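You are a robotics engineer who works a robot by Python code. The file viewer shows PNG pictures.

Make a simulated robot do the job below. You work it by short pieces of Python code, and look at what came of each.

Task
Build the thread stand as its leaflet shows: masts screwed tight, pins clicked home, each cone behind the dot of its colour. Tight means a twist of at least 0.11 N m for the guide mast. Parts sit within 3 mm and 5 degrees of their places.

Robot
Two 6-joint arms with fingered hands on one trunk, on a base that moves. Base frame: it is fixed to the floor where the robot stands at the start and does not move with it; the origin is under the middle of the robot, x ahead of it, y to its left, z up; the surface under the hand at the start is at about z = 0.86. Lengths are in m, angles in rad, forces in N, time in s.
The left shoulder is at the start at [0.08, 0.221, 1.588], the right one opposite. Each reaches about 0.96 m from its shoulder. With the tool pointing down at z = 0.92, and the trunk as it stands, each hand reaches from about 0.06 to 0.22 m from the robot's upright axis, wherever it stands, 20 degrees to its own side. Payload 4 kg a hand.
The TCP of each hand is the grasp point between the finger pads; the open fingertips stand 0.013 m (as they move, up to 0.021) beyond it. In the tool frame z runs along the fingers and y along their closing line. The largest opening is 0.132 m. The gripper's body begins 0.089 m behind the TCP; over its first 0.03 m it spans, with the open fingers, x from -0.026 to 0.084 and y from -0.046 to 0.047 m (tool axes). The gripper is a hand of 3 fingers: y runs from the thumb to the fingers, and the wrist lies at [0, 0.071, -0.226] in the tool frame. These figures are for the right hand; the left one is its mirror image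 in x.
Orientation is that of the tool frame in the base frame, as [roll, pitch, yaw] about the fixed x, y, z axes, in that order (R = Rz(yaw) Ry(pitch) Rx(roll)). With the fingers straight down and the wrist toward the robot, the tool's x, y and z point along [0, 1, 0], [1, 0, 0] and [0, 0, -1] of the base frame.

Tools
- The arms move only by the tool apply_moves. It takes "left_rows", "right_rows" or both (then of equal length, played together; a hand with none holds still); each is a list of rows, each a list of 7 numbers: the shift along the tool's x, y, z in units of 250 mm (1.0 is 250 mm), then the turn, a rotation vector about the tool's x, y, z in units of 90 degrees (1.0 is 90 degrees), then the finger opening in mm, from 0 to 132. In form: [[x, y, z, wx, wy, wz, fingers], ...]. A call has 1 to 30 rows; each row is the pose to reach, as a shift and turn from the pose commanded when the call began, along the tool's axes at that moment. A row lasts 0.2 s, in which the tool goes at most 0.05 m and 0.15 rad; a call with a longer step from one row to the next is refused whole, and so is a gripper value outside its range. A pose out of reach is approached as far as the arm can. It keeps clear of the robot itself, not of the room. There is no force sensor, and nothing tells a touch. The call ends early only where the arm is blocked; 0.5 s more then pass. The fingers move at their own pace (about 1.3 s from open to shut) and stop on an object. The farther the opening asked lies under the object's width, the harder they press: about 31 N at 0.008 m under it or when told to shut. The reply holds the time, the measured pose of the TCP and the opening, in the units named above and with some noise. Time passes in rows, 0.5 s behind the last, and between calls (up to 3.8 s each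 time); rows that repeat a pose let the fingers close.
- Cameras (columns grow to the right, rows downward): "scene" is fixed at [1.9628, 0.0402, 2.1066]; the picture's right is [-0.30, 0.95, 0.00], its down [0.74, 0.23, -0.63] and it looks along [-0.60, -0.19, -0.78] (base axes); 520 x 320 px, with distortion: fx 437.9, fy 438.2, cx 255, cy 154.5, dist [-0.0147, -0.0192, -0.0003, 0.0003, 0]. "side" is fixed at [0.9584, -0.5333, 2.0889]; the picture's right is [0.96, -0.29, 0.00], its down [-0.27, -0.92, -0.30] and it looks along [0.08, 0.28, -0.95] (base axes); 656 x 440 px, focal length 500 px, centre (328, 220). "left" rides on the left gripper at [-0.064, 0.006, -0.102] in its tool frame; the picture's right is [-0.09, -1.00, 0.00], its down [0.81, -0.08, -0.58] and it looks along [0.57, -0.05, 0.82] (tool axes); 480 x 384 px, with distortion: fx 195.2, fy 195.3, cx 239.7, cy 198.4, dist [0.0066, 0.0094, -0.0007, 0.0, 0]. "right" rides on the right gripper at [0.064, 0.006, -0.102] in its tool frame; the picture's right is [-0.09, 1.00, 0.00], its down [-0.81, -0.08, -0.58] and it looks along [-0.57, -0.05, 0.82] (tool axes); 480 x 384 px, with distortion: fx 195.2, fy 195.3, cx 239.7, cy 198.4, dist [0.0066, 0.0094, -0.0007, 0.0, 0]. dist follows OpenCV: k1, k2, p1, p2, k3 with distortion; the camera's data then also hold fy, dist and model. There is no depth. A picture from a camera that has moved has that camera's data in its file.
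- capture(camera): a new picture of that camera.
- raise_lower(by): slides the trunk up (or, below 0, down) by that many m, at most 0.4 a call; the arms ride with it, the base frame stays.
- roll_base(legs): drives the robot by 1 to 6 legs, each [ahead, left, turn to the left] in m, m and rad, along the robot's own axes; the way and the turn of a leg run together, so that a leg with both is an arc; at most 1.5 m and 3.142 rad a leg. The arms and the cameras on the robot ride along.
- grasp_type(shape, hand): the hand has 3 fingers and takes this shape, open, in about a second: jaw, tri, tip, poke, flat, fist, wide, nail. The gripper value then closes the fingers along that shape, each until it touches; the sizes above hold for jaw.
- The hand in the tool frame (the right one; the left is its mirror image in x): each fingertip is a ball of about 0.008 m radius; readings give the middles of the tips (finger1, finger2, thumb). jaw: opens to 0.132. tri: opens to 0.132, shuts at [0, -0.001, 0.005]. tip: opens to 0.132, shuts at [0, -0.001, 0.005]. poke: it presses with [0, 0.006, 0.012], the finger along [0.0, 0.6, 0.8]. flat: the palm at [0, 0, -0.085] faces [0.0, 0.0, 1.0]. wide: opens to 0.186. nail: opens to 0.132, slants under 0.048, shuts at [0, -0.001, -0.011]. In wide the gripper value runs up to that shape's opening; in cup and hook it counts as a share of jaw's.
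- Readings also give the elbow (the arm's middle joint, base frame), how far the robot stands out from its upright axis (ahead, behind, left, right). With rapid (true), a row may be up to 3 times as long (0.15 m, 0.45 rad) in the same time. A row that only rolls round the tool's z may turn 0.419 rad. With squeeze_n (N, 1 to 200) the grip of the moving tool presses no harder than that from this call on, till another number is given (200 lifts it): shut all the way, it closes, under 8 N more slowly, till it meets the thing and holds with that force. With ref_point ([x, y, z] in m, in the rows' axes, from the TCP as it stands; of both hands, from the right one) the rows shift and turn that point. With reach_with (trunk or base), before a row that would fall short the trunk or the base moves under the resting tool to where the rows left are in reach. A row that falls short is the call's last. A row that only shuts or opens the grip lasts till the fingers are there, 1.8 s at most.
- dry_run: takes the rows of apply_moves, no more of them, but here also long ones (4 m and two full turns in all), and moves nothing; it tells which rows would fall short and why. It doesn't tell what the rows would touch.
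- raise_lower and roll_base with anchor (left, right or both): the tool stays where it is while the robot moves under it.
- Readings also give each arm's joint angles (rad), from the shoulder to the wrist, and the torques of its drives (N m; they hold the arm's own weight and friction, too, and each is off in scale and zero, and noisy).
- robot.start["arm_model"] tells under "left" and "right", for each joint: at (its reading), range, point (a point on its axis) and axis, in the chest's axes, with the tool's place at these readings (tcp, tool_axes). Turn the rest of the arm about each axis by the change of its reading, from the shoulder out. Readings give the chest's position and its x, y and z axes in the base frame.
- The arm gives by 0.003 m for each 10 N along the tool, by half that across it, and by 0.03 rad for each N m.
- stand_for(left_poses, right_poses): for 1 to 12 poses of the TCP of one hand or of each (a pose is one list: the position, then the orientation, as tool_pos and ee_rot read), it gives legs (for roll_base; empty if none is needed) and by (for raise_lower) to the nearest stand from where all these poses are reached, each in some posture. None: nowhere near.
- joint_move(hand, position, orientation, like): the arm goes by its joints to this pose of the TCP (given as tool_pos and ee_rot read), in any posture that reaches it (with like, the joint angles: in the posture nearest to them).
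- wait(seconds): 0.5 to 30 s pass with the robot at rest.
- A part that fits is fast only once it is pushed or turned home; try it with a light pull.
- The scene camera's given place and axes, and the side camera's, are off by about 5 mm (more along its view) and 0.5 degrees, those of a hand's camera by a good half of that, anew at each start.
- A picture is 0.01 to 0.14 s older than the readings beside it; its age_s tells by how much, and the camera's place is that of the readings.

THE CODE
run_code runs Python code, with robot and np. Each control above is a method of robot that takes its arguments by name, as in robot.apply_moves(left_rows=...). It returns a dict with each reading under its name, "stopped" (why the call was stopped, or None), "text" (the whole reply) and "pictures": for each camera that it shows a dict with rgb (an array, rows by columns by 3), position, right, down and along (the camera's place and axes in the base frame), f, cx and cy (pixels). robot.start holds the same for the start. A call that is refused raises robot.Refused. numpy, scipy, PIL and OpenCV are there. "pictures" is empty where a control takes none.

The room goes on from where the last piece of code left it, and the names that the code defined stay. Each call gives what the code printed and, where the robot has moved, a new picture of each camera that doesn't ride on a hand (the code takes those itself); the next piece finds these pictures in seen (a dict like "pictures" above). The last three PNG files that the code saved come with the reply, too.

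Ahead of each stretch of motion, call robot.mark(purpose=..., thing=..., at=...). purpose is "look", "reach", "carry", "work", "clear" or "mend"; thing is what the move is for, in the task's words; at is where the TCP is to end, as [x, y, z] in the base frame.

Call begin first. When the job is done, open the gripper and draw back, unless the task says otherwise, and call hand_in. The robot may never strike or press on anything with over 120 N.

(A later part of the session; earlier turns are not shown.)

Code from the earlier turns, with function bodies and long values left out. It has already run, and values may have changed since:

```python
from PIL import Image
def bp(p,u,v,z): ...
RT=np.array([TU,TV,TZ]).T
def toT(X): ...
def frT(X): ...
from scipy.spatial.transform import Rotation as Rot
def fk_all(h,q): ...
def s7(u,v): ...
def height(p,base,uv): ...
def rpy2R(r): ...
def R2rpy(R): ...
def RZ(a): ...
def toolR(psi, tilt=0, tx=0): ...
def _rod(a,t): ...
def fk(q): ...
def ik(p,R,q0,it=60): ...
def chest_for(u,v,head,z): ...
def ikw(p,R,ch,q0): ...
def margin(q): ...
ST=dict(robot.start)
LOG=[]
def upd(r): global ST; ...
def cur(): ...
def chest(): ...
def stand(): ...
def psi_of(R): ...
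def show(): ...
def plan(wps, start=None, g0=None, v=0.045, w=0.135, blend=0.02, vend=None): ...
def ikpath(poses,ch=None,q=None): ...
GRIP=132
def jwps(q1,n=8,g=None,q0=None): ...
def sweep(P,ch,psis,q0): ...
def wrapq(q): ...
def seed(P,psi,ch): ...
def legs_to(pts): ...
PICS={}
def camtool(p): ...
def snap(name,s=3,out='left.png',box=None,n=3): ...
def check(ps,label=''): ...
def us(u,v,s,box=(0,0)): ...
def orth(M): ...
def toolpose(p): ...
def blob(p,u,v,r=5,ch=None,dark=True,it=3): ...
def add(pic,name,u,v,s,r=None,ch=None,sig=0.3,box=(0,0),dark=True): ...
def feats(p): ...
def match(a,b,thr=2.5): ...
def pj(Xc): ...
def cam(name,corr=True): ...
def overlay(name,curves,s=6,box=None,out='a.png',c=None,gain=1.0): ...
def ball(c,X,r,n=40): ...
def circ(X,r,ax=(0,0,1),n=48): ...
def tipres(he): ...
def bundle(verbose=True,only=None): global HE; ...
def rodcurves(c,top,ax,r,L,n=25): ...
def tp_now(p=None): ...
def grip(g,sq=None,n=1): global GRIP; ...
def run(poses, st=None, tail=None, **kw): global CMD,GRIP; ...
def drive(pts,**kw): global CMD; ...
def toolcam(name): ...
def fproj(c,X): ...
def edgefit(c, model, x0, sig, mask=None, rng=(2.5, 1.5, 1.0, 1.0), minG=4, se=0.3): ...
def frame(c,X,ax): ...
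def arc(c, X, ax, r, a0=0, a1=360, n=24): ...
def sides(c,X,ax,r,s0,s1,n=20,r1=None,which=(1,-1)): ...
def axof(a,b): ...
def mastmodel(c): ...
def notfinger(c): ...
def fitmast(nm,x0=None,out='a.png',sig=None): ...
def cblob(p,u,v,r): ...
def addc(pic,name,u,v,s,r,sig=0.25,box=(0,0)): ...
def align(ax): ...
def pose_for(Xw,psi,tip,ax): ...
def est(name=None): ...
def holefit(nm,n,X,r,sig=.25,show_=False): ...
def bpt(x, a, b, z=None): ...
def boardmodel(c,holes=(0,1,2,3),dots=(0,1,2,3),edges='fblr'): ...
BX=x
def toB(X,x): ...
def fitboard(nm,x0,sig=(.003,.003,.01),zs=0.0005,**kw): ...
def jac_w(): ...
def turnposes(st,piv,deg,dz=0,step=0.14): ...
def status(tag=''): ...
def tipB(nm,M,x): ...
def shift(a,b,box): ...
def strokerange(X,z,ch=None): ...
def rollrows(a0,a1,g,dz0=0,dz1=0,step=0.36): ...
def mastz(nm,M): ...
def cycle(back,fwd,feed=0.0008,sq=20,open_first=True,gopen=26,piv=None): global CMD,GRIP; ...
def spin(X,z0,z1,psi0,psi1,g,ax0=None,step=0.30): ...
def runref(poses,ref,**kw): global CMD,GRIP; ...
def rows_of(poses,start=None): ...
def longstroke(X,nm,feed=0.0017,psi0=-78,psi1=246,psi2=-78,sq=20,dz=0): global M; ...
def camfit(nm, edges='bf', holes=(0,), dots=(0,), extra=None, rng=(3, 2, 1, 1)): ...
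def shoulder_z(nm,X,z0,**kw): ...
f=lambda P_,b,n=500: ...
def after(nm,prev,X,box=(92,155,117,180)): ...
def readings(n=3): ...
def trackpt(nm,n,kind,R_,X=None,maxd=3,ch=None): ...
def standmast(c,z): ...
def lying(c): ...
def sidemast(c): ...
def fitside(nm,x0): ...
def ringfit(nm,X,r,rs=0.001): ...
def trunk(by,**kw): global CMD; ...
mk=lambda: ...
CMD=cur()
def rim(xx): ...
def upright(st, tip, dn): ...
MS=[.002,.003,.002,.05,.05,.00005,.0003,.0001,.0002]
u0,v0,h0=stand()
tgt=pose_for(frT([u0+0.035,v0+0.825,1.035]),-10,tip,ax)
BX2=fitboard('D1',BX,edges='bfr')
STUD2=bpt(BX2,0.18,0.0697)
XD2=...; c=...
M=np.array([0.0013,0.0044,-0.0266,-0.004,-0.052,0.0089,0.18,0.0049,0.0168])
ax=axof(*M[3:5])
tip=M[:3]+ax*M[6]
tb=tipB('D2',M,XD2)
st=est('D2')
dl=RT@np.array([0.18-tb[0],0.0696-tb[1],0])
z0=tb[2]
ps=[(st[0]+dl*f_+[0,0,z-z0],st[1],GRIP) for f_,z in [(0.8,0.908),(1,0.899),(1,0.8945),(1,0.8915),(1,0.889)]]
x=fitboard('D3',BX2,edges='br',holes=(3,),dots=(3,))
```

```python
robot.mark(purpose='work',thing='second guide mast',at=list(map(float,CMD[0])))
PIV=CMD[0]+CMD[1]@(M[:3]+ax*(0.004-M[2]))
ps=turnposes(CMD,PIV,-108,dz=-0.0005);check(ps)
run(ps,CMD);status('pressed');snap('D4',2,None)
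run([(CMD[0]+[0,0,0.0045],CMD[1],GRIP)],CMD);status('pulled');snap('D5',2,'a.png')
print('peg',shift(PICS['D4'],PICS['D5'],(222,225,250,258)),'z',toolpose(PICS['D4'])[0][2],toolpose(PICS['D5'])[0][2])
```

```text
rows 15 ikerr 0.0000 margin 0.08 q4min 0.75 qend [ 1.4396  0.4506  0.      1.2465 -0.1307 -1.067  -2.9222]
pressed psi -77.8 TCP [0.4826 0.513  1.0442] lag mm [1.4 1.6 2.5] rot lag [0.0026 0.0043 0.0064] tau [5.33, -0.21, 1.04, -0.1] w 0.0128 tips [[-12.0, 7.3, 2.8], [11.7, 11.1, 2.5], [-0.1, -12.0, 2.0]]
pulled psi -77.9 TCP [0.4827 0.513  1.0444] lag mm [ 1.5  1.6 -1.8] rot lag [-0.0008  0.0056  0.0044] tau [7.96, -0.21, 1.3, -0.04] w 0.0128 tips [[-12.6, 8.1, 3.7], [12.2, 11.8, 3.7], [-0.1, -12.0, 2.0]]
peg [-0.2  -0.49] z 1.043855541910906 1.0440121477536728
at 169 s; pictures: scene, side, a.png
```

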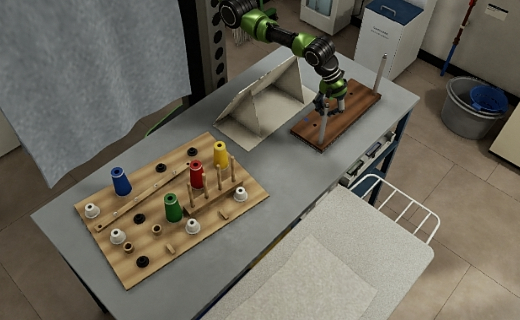

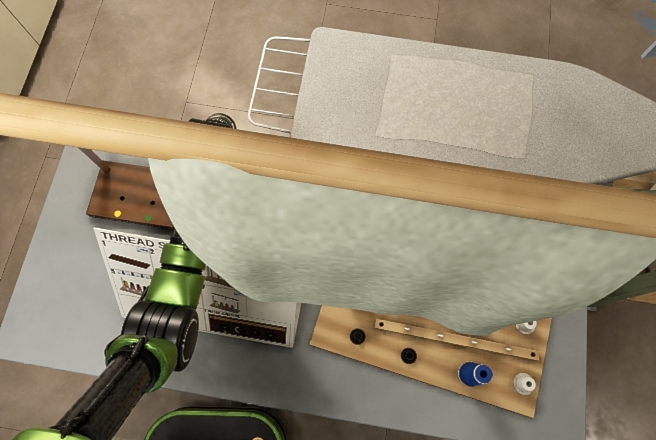

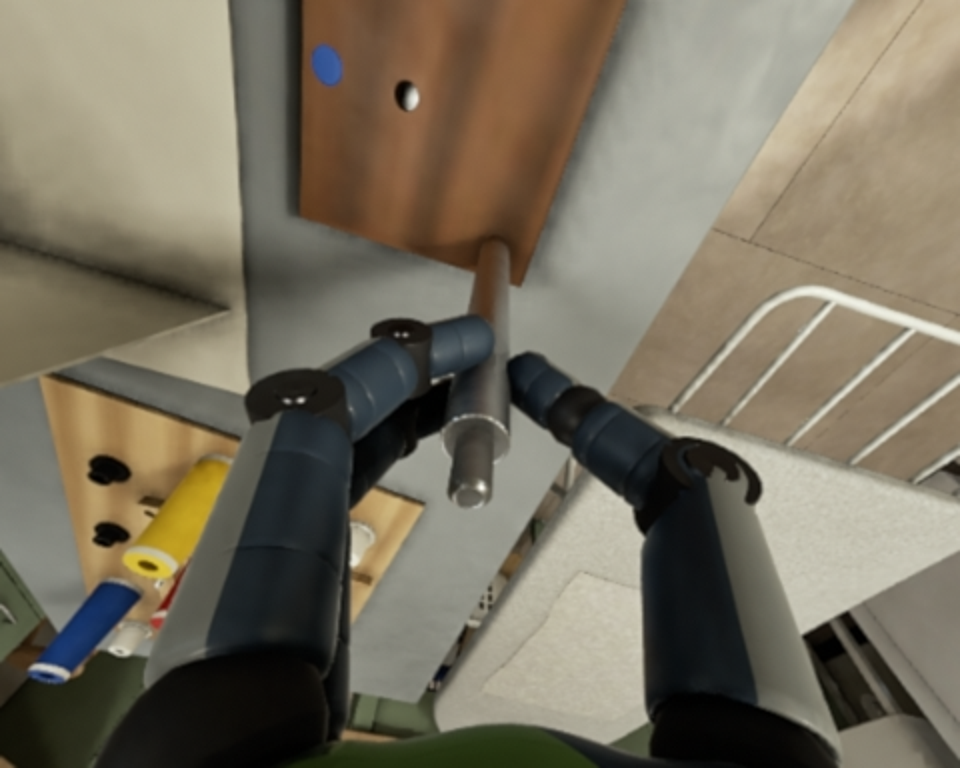

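```python
GCB=np.array([0.0002,0.0032,0.004])
zc=(CMD[0]+CMD[1]@GCB)[2];AX2=PIV*[1,1,0];print(toT(PIV))
for beta,z in ((6,1.033),(7,1.03),(7,1.033)):
    AXB=np.array([0,-np.sin(np.radians(beta)),np.cos(np.radians(beta))]);t_=spin(AX2+RT@[0.001,0.001,0],z,z,-78,246,26,step=.1);Qs,E=ikpath(t_);print(beta,z,E.max().round(4),Qs[:,3].min().round(2),Qs[:,5].min().round(2))
AXB=np.array([0,-np.sin(np.radians(6.5)),np.cos(np.radians(6.5))])
rel=(CMD[0]-[0,0,0.002],CMD[1])
back=[(*rel,GRIP),(*rel,26)]+spin(AX2,zc-0.002,1.031,-78,246,26,ax0=ax)
if check(back):
    d=robot.dry_run(left_rows=rows_of(back,CMD))
    if 'would fall short' not in d['text']:
        runref(back,GCB,rapid=True);status();snap('D6',2,'a.png')
        def mastfix(nm,M0,zs=None):
            M_,_=fitmast(nm,M0,out=None,sig=[.002,.003,.003,.01,.02,.00003,.0003,.00005,.0001]);c=cam(nm)
            g=M_[:3]+axof(*M_[3:5])*(0.004-M_[2]);print('   grip level',g,'shoulder',toT(c['t']+c['R']@M_[:3]));return M_,g
        M,g=mastfix('D6',[0.0002,0.008,-0.037,0,-0.113,0.009,0.18,0.0049,0.0168])
    else: print(d['text'])
```

```text
[0.483  0.5087 1.0384]
6 1.033 0.0 0.49 -1.96
7 1.03 0.0 0.54 -1.96
7 1.033 0.0 0.56 -1.98
 rows 22 ikerr 0.0000 margin 0.04 q4min 0.53 qend [ 1.4859  0.5057  0.      1.1479  0.2827 -1.1374  2.6103]
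 psi -113.8 TCP [0.4855 0.513  1.0337] lag mm [ 1.2  0.9 -0.9] rot lag [-0.0007  0.0036  0.0035] tau [7.12, -0.15, 0.75, -0.03] w 0.0269 tips [[-11.6, 20.8, 4.5], [11.7, 21.2, 4.3], [0.1, -21.6, 3.3]]
D6 [ 0.0017  0.0082 -0.0361  0.0083 -0.1139  0.009   0.1799  0.005   0.0168] (107, 118, 0.34) 
   sd [0.0003 0.     0.0003 0.0017 0.0006 0.     0.0003 0.     0.0001] tip [ 0.0032 -0.0121  0.1426]
   grip level [0.002  0.0037 0.0037] shoulder [0.4859 0.5082 1.07  ]
at 174 s; pictures: scene, side, a.png
```

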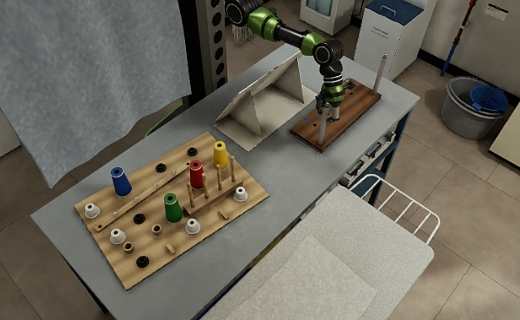

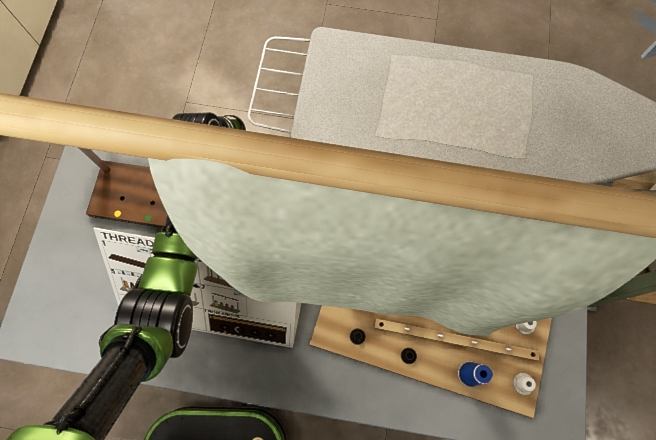

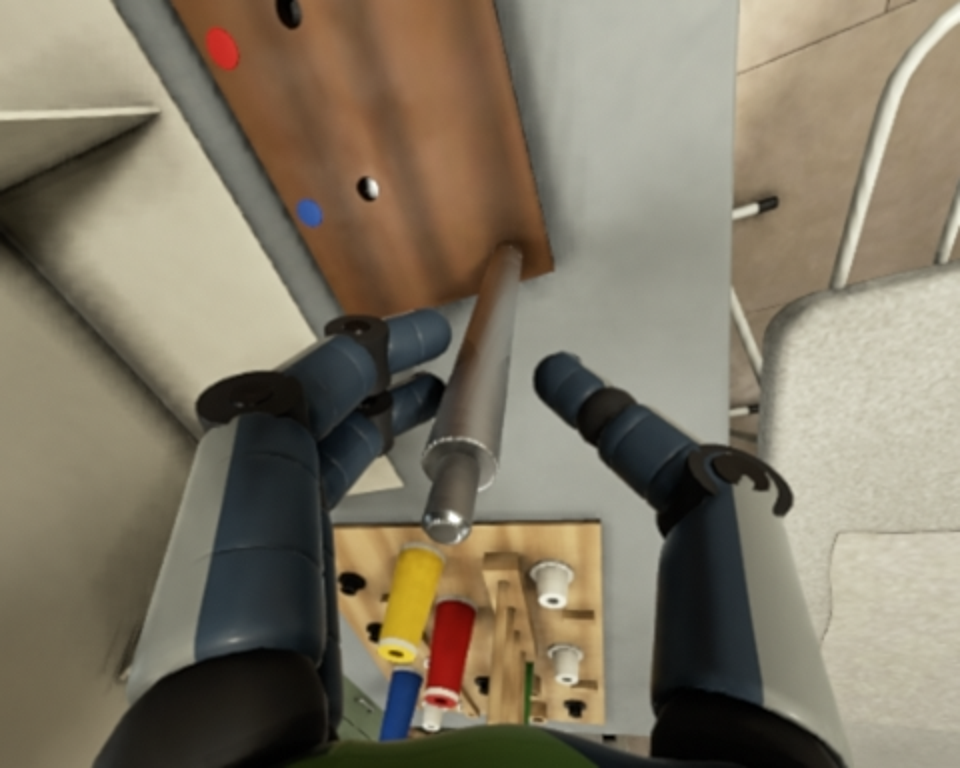

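```python
for nm,M0 in [('B10',[0.0002,0.007,-0.035,0,-0.11,0.009,0.18,0.0049,0.0168]),('B15',[0.0002,0.006,-0.035,0,-0.104,0.009,0.18,0.0049,0.0168]),('C9',[0.001,0.005,-0.026,0,-0.056,0.009,0.18,0.0049,0.0168]),('B14',[0.0,0.0105,-0.035,0,-0.11,0.009,0.18,0.0049,0.0168])]: mastfix(nm,M0)
```

```text
B10 [ 0.      0.0075 -0.0356 -0.0022 -0.1078  0.009   0.1799  0.0049  0.0168] (105, 118, 0.38) 
   sd [0.0003 0.     0.0003 0.0017 0.0006 0.     0.0003 0.     0.0001] tip [-0.0004 -0.0118  0.1432]
   grip level [-0.      0.0032  0.0038] shoulder [0.1252 0.5054 1.069 ]
B15 [-0.001   0.0063 -0.0358 -0.0069 -0.1025  0.009   0.1801  0.0049  0.0168] (98, 118, 0.29) 
   sd [0.0003 0.     0.0003 0.0021 0.0005 0.     0.0003 0.     0.0001] tip [-0.0022 -0.0121  0.1433]
   grip level [-0.0013  0.0022  0.0038] shoulder [0.1251 0.504  1.0659]
C9 [ 0.0016  0.0048 -0.0255  0.0058 -0.0565  0.009   0.1799  0.0049  0.0167] (100, 118, 0.28) 
   sd [0.0003 0.     0.0003 0.0016 0.0005 0.     0.0003 0.     0.0001] tip [ 0.0027 -0.0054  0.1541]
   grip level [0.0018 0.0031 0.004 ] shoulder [1.2241 0.3513 1.0515]
B14 [-0.0018  0.0107 -0.0359  0.0094 -0.1093  0.009   0.1799  0.0049  0.0167] (81, 118, 0.3) 
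   sd [0.0003 0.     0.0003 0.0018 0.0005 0.     0.0003 0.     0.0001] tip [-0.0002 -0.0088  0.1429]
   grip level [-0.0015  0.0064  0.0038] shoulder [0.1253 0.5036 1.066 ]
at 174 s; pictures: none, as the robot has not moved
```

```python
AX2=AX2+(CMD[1][:,0]*0.0015+CMD[1][:,1]*0.0004)*[1,1,0]
def fwd(X,nm,psi0,psi1,feed,first=True):
    global M
    zc=(CMD[0]+CMD[1]@GCB)[2];p0=pose_for([X[0],X[1],zc],psi0,GCB,AXB)
    pre=([(*p0,26)] if np.linalg.norm(p0[0]-CMD[0])>2e-4 else [])+[(*p0,5.5)] if first else []
    runref(pre+spin(X,zc,zc-feed,psi0,psi1,5.5),GCB,rapid=True,squeeze_n=20);status();snap(nm,2,'a.png');M,g=mastfix(nm,M)
def backw(X,psi0=-78,psi1=246):
    zc=(CMD[0]+CMD[1]@GCB)[2];runref([(*CMD,26)]+spin(X,zc,zc,psi0,psi1,26),GCB,rapid=True)
fwd(AX2,'D7',246,-78,0.0013)
backw(AX2);fwd(AX2,'D8',246,-78,0.0013)
```

```text
psi -77.8 TCP [0.4841 0.5133 1.0323] lag mm [ 0.9  2.1 -1. ] rot lag [-0.0028  0.0076  0.0022] tau [6.12, -0.46, -0.06, -0.27] w 0.0106 tips [[-12.3, 11.4, 5.1], [12.0, 10.1, 4.3], [-0.7, -11.4, 3.1]]
D7 [-0.0003  0.0084 -0.036  -0.0008 -0.1149  0.009   0.1799  0.005   0.0168] (88, 118, 0.28) 
   sd [0.0003 0.     0.0003 0.0017 0.0005 0.     0.0003 0.     0.0001] tip [-0.0004 -0.0121  0.1427]
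   grip level [-0.0003  0.0039  0.0037] shoulder [0.4853 0.5088 1.0687]
 psi -77.9 TCP [0.4852 0.5118 1.0299] lag mm [ 2.   0.6 -2.1] rot lag [0.0014 0.0023 0.0021] tau [8.49, -0.19, 1.25, -0.01] w 0.0115 tips [[-11.8, 10.0, 5.0], [11.3, 9.4, 4.1], [0.1, -11.4, 1.7]]
D8 [ 0.0004  0.0074 -0.0368 -0.0071 -0.1105  0.009   0.18    0.005   0.0169] (88, 118, 0.28) 
   sd [0.0003 0.     0.0003 0.0016 0.0005 0.     0.0003 0.     0.0001] tip [-0.0008 -0.0124  0.1421]
   grip level [0.0002 0.0029 0.0038] shoulder [0.4855 0.5084 1.0671]
at 191 s; pictures: scene, side, a.png
```

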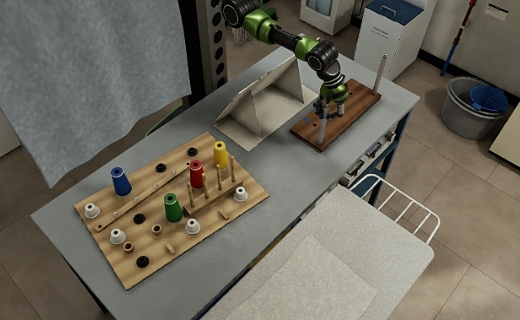

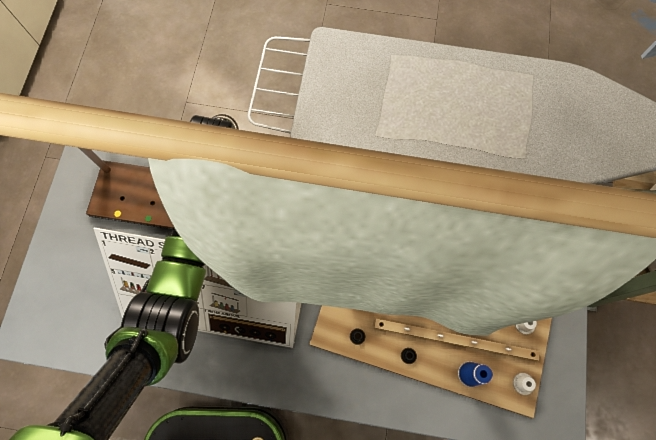

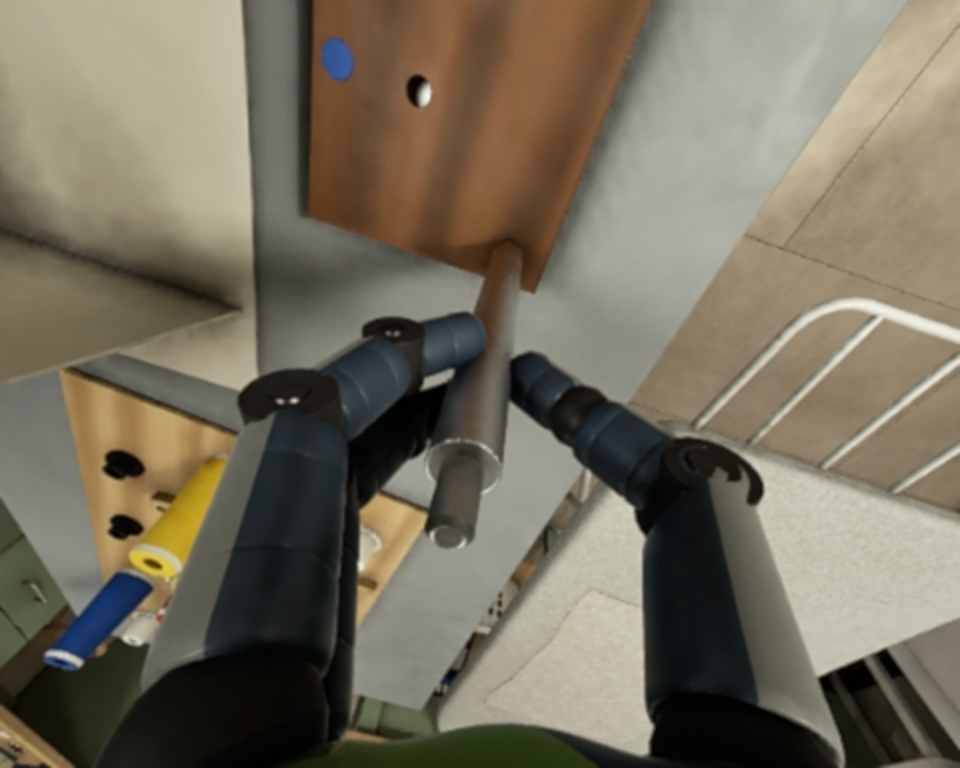

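```python
backw(AX2);fwd(AX2,'D9',246,-78,0.0013)
x=fitboard('D9',BX2,edges='bf',holes=(3,),dots=(3,))
```

```text
psi -78.0 TCP [0.4844 0.5128 1.0295] lag mm [ 1.2  1.6 -1.2] rot lag [-0.0024  0.0056 -0.0008] tau [8.37, -0.69, 0.92, -0.3] w 0.0111 tips [[-12.5, 11.5, 3.9], [11.6, 9.3, 4.9], [0.1, -11.9, 1.9]]
D9 [ 0.      0.0076 -0.0361 -0.0034 -0.1154  0.009   0.18    0.005   0.0169] (87, 118, 0.25) 
   sd [0.0003 0.     0.0003 0.0015 0.0005 0.     0.0003 0.     0.0001] tip [-0.0006 -0.013   0.1428]
   grip level [-0.0001  0.003   0.0037] shoulder [0.4857 0.5091 1.0651]
D9 board [0.3056 0.4374 0.0104 0.88  ] sd [0.0002 0.0004 0.0025] (28, 112, 0.29)
at 202 s; pictures: scene, side, a.png
```

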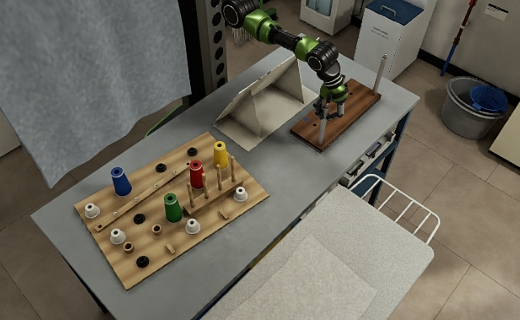

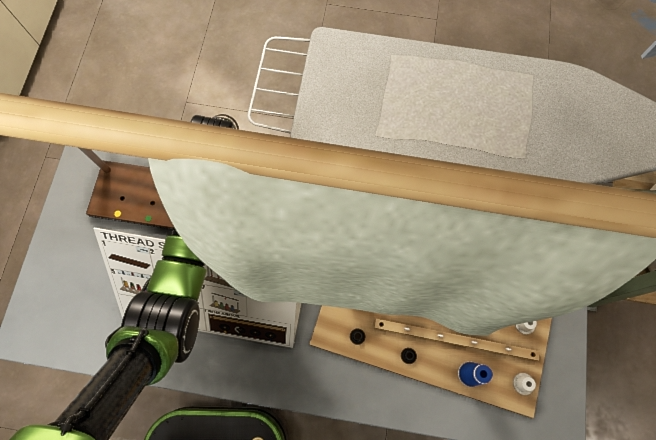

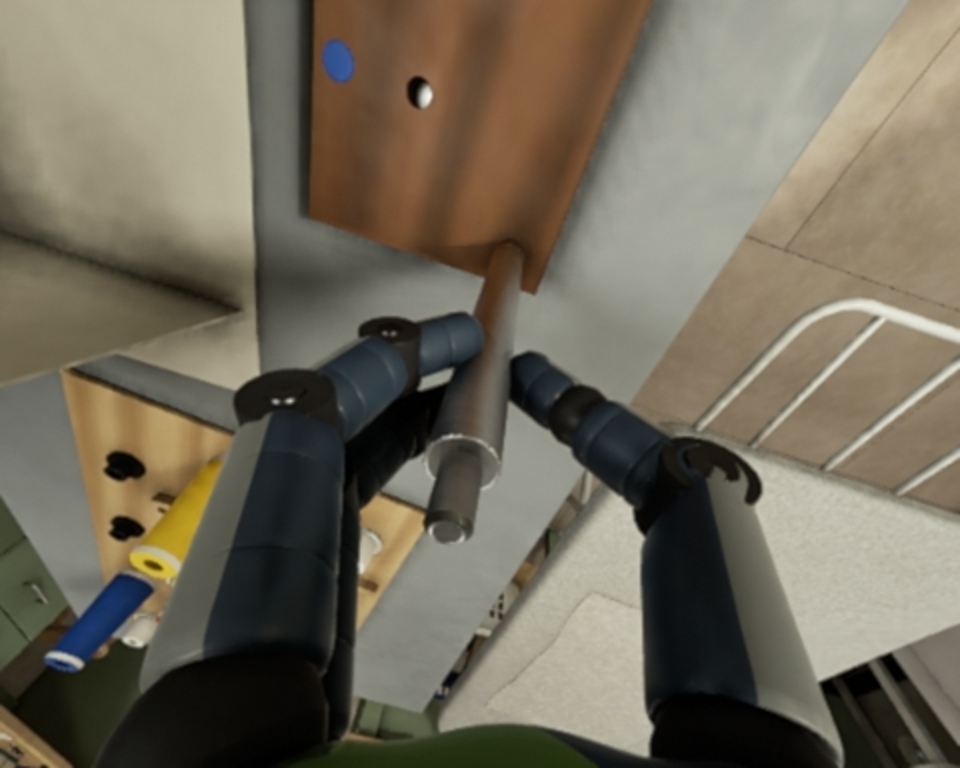

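```python
def rotlag(p):
    return (Rot.from_matrix(toolpose(p)[1]@CMD[1].T).as_rotvec()@RT)[2]
backw(AX2);status('open');snap('D10',2,None);print('rotlag',rotlag(PICS['D10']));M,g=mastfix('D10',M)
fwd(AX2,'D11',246,140,0.0005);print('rotlag',rotlag(PICS['D11']))
```

```text
open psi -113.6 TCP [0.4875 0.5119 1.0298] lag mm [ 2.   0.9 -0.9] rot lag [-0.0022  0.0053  0.0065] tau [7.3, -0.18, 0.73, -0.05] w 0.0278 tips [[-11.1, 20.4, 4.9], [11.5, 21.3, 4.7], [-0.2, -21.9, 3.9]]
rotlag 0.00790495881351022
D10 [ 0.0005  0.0085 -0.0366 -0.007  -0.1157  0.009   0.18    0.005   0.0168] (108, 118, 0.27) 
   sd [0.0003 0.     0.0003 0.0017 0.0005 0.     0.0003 0.     0.0001] tip [-0.0008 -0.0122  0.1422]
   grip level [0.0002 0.0038 0.0037] shoulder [0.4863 0.5075 1.0664]
 psi 140.2 TCP [0.4882 0.5058 1.0281] lag mm [ 1.1  0.3 -2.1] rot lag [ 0.003  -0.001   0.0025] tau [7.2, 0.57, 0.57, -0.47] w 0.0127 tips [[-11.5, 13.0, 3.9], [12.5, 10.5, 4.1], [0.5, -10.7, 2.3]]
D11 [ 0.0007  0.009  -0.0375 -0.0017 -0.1131  0.009   0.1799  0.005   0.0168] (91, 118, 0.35) 
   sd [0.0003 0.     0.0003 0.002  0.0005 0.     0.0003 0.     0.0001] tip [ 0.0004 -0.0113  0.1412]
   grip level [0.0006 0.0043 0.0037] shoulder [0.4835 0.5074 1.0661]
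rotlag 0.002432478598991115
at 211 s; pictures: scene, side, a.png
```

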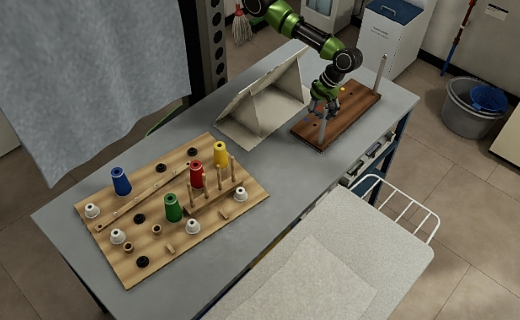

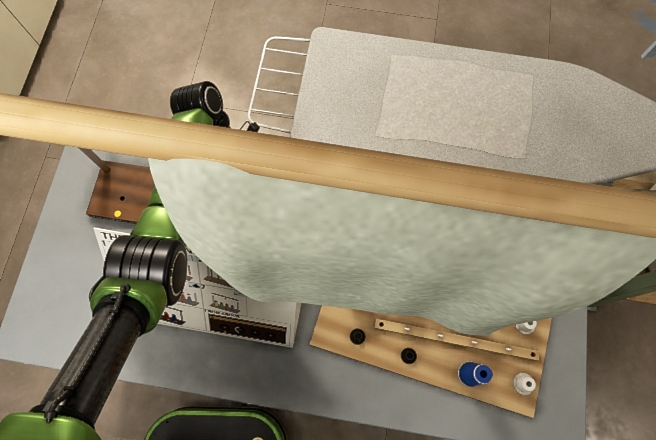

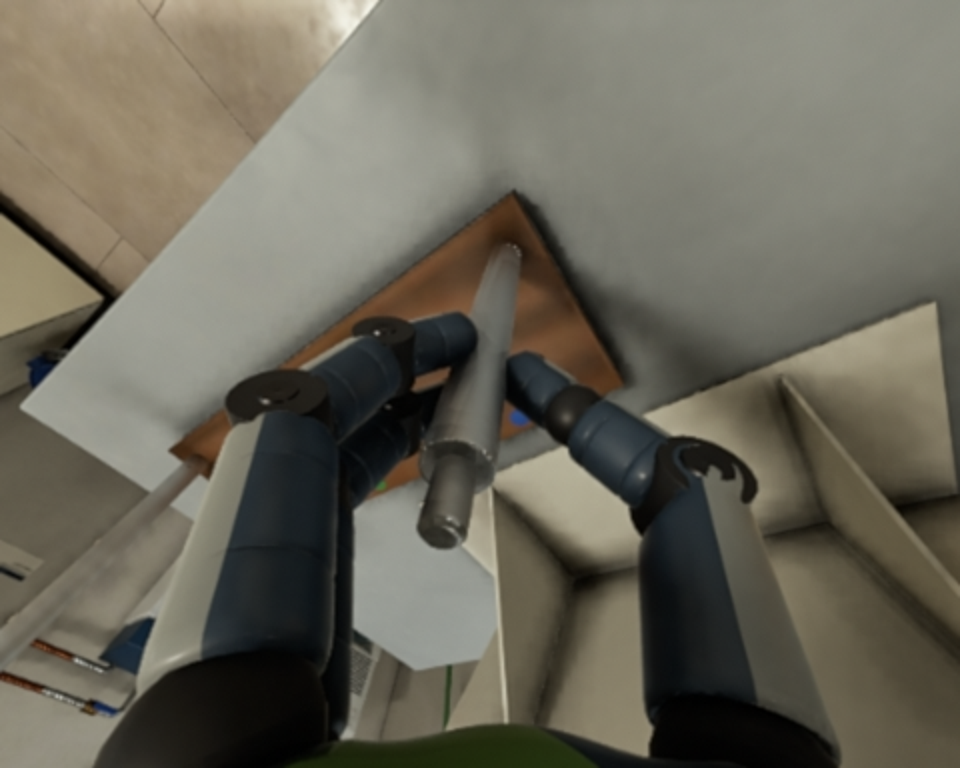

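```python
def wristrows(s):
    q=np.array(s['left_joint angles']);pp,RR,pts,axs=fk(q);g=np.array([0,0,-9.81]);W=pts[5]
    # torque that holds a first moment h (tool frame) against gravity
    A=np.array([[-(axs[j]@np.cross(RR[:,k],g)) for k in range(3)] for j in (4,5,6)]);return A,pp,RR,W,axs
free=[s for s in LOG if s['left_grip_width']>0.02]
A=np.vstack([np.c_[wristrows(s)[0],np.eye(3)] for s in free]);b=np.concatenate([s['left_joint torques'][4:] for s in free])
hp_=np.linalg.lstsq(A,b,rcond=None)[0];print(len(free),hp_,(A@hp_-b).reshape(-1,3).std(0))
def twist(s,Fz=None):
    A,pp,RR,W,axs=wristrows(s);d=np.array(s['left_joint torques'][4:])-A@hp_[:3]-hp_[3:];G=pp+RR@GCB
    B=np.array([[*(np.cross(axs[j],G-W)),axs[j][2]] for j in (4,5,6)])  # force and z-moment the hand exerts
    if Fz is None: Fz=0
    x=np.linalg.solve(B[:,[0,1,3]],d-B[:,2]*Fz);return np.r_[RR.T@[x[0],x[1],0]][:2],x[2]
for nm in ['B4','B6','B7','B8','B9','B10','B11','B12','B13','B14','B16','B17','D4','D6','D7','D8','D9','D10','D11']:
    s=PICS[nm]['st'];F,Mz=twist(s);print(nm,'Fxy',F.round(1),'Mz %.2f'%Mz,'elbow',s['left_joint torques'][3])
```

```text
20 [-0.0111 -0.0462  0.0836 -0.2547  0.3609  0.0097] [0.0449 0.0704 0.0402]
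B4 Fxy [2.8 0.8] Mz -0.08 elbow 5.67
B6 Fxy [-0.2 -0.2] Mz -0.09 elbow 7.28
B7 Fxy [3.5 0.2] Mz -0.17 elbow 7.39
B8 Fxy [ 4.9 -2.4] Mz -0.11 elbow 8.67
B9 Fxy [ 4.1 -2.2] Mz -0.18 elbow 8.92
B10 Fxy [-0.1  0.3] Mz 0.05 elbow 6.6
B11 Fxy [-0.6  4.4] Mz -0.12 elbow 6.0
B12 Fxy [-0.4  4.3] Mz 0.01 elbow 6.38
B13 Fxy [-1.4  4.4] Mz -0.12 elbow 6.38
B14 Fxy [-0.5  4.8] Mz -0.36 elbow 5.63
B16 Fxy [-0.4  0.1] Mz -0.05 elbow 7.1
B17 Fxy [-1.3 -0.5] Mz -0.25 elbow 7.51
D4 Fxy [ 1.1 -1. ] Mz -0.18 elbow 5.33
D6 Fxy [ 0.1 -0.2] Mz 0.02 elbow 7.12
D7 Fxy [-0.8  3.2] Mz -0.17 elbow 6.12
D8 Fxy [ 1.4 -2.1] Mz -0.11 elbow 8.49
D9 Fxy [-1.  -1.1] Mz -0.19 elbow 8.37
D10 Fxy [ 0.  -0.1] Mz -0.00 elbow 7.3
D11 Fxy [-2.9 -0.1] Mz -0.17 elbow 7.2
at 211 s; pictures: none, as the robot has not moved
```

```python
def tw(n=1):
    L=[ST]+[upd(robot.wait(seconds=0.5)) for _ in range(n-1)];T=[twist(s) for s in L];print('   twist',np.round([t[1] for t in T],2),'F',np.mean([t[0] for t in T],0).round(1));return np.mean([t[1] for t in T])
fwd(AX2,'D12',140,20,0.0005,first=False);m_=tw();print('rotlag',rotlag(PICS['D12']))
```

```text
psi 20.2 TCP [0.4801 0.5078 1.0291] lag mm [-0.7  1.6 -0.6] rot lag [-0.0041  0.0026  0.0037] tau [5.79, 0.3, -0.8, -0.65] w 0.0126 tips [[-11.5, 13.0, 3.9], [11.9, 10.0, 3.1], [0.5, -10.7, 2.3]]
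D12 [ 0.0019  0.0086 -0.0363 -0.0154 -0.1108  0.009   0.1799  0.0051  0.0169] (87, 118, 0.33) 
   sd [0.0003 0.     0.0003 0.0022 0.0005 0.     0.0003 0.     0.0001] tip [-0.0009 -0.0112  0.1425]
   grip level [0.0012 0.0042 0.0038] shoulder [0.4841 0.5112 1.0652]
   twist [-0.09] F [-5.5  1.6]
rotlag 0.004321732966281273
at 213 s; pictures: scene, side, a.png
```

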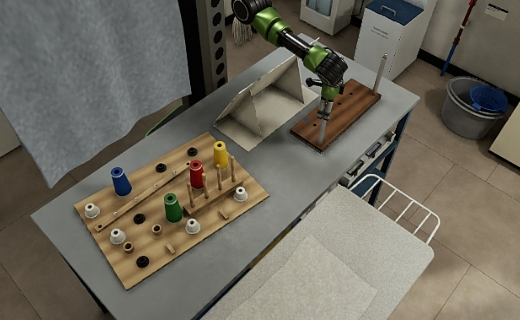

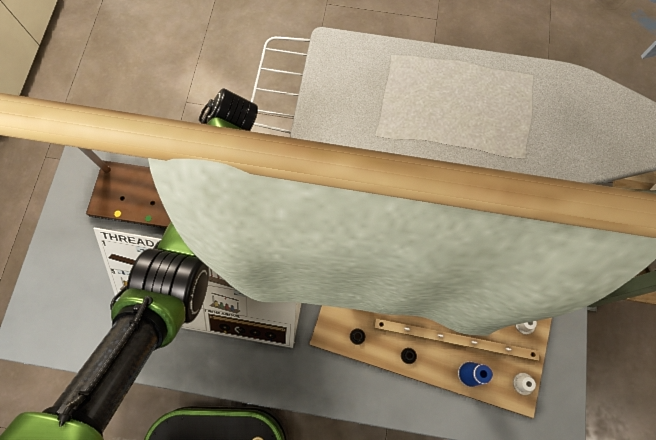

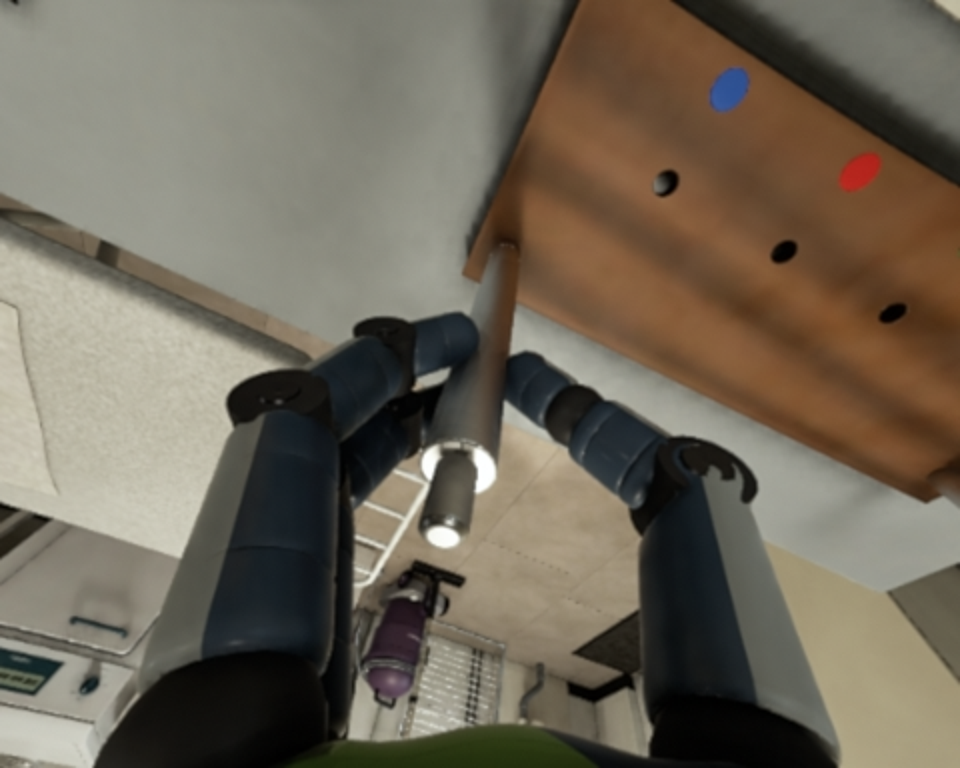

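```python
fwd(AX2,'D13',20,-78,0.0004,first=False);m_=tw();print('rotlag',rotlag(PICS['D13']))
print('peg',shift(PICS['D9'],PICS['D13'],(210,248,242,278)),'dot',shift(PICS['D9'],PICS['D13'],(155,15,185,45)),'corner',shift(PICS['D9'],PICS['D13'],(145,95,170,120)),'tray',shift(PICS['D9'],PICS['D13'],(45,220,75,245)))
```

```text
psi -77.9 TCP [0.4851 0.5122 1.0281] lag mm [ 1.9  1.  -1.2] rot lag [-0.0012  0.0049  0.0011] tau [7.45, -0.19, -0.14, -0.07] w 0.0113 tips [[-12.1, 12.1, 3.6], [11.9, 10.0, 3.1], [-0.3, -11.0, 2.5]]
D13 [ 0.0004  0.0085 -0.0363 -0.0074 -0.116   0.009   0.1799  0.005   0.0169] (86, 118, 0.28) 
   sd [0.0003 0.     0.0003 0.0016 0.0005 0.     0.0003 0.     0.0001] tip [-0.001  -0.0123  0.1425]
   grip level [0.0001 0.0038 0.0037] shoulder [0.4864 0.5078 1.0644]
   twist [-0.06] F [0.3 3.7]
rotlag 0.001924511123892595
peg [-2.29  1.  ] dot [-1.66 -1.65] corner [-0.92 -0.58] tray [-1.46 -0.32]
at 215 s; pictures: scene, side, a.png
```

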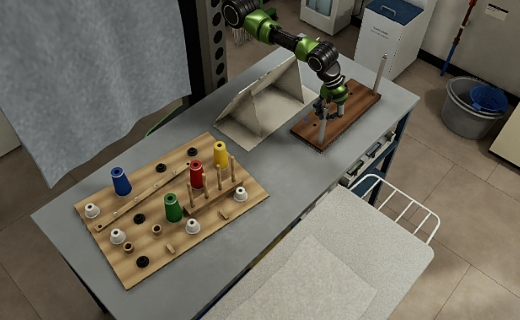

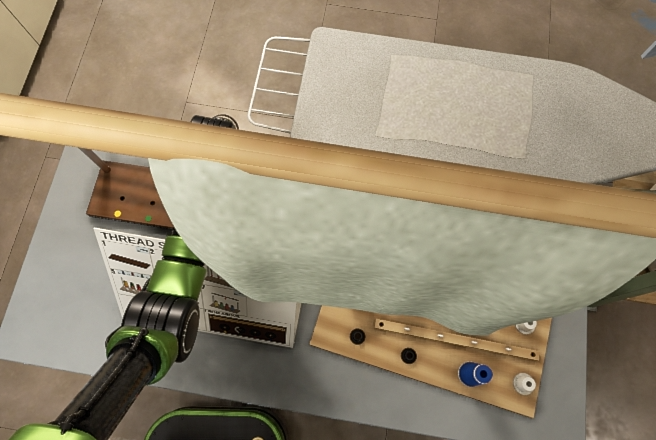

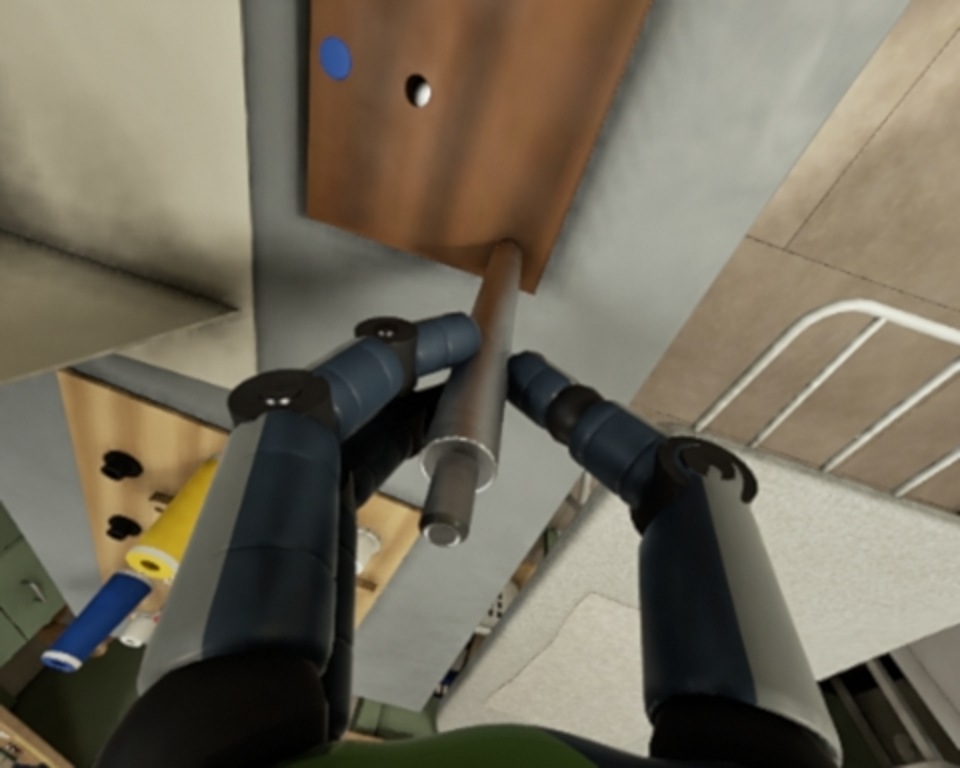

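```python
backw(AX2);status('open');tw()
fwd(AX2,'D14',246,130,0.0004);m_=tw();print('rotlag',rotlag(PICS['D14']))
if m_>-0.22:
    fwd(AX2,'D15',130,20,0.0004,first=False);m_=tw();print('rotlag',rotlag(PICS['D15']))
```

```text
open psi -114.0 TCP [0.485  0.5115 1.0304] lag mm [-0.5  0.4  1.1] rot lag [ 0.0015  0.0037 -0.0005] tau [7.12, -0.15, 0.71, -0.04] w 0.0256 tips [[-12.4, 20.5, 5.7], [12.1, 20.9, 5.2], [0.0, -22.1, 4.1]]
   twist [-0.] F [ 0.1 -0. ]
 psi 130.6 TCP [0.4868 0.5036 1.0278] lag mm [ 0.2 -1.4 -1.1] rot lag [-0.0025  0.0031  0.011 ] tau [7.57, 0.64, 1.32, -0.88] w 0.0098 tips [[-11.5, 14.5, 4.4], [12.1, 2.6, 2.5], [0.4, -10.2, 2.1]]
D14 [-0.0012  0.0098 -0.0383 -0.0034 -0.1126  0.009   0.1798  0.005   0.0169] (87, 118, 0.33) 
   sd [0.0003 0.     0.0003 0.0019 0.0006 0.     0.0003 0.     0.0001] tip [-0.0018 -0.0104  0.1403]
   grip level [-0.0014  0.005   0.0037] shoulder [0.4842 0.5083 1.0661]
   twist [-0.36] F [-5.6  3. ]
rotlag 0.010870568860853032
at 224 s; pictures: scene, side, a.png
```

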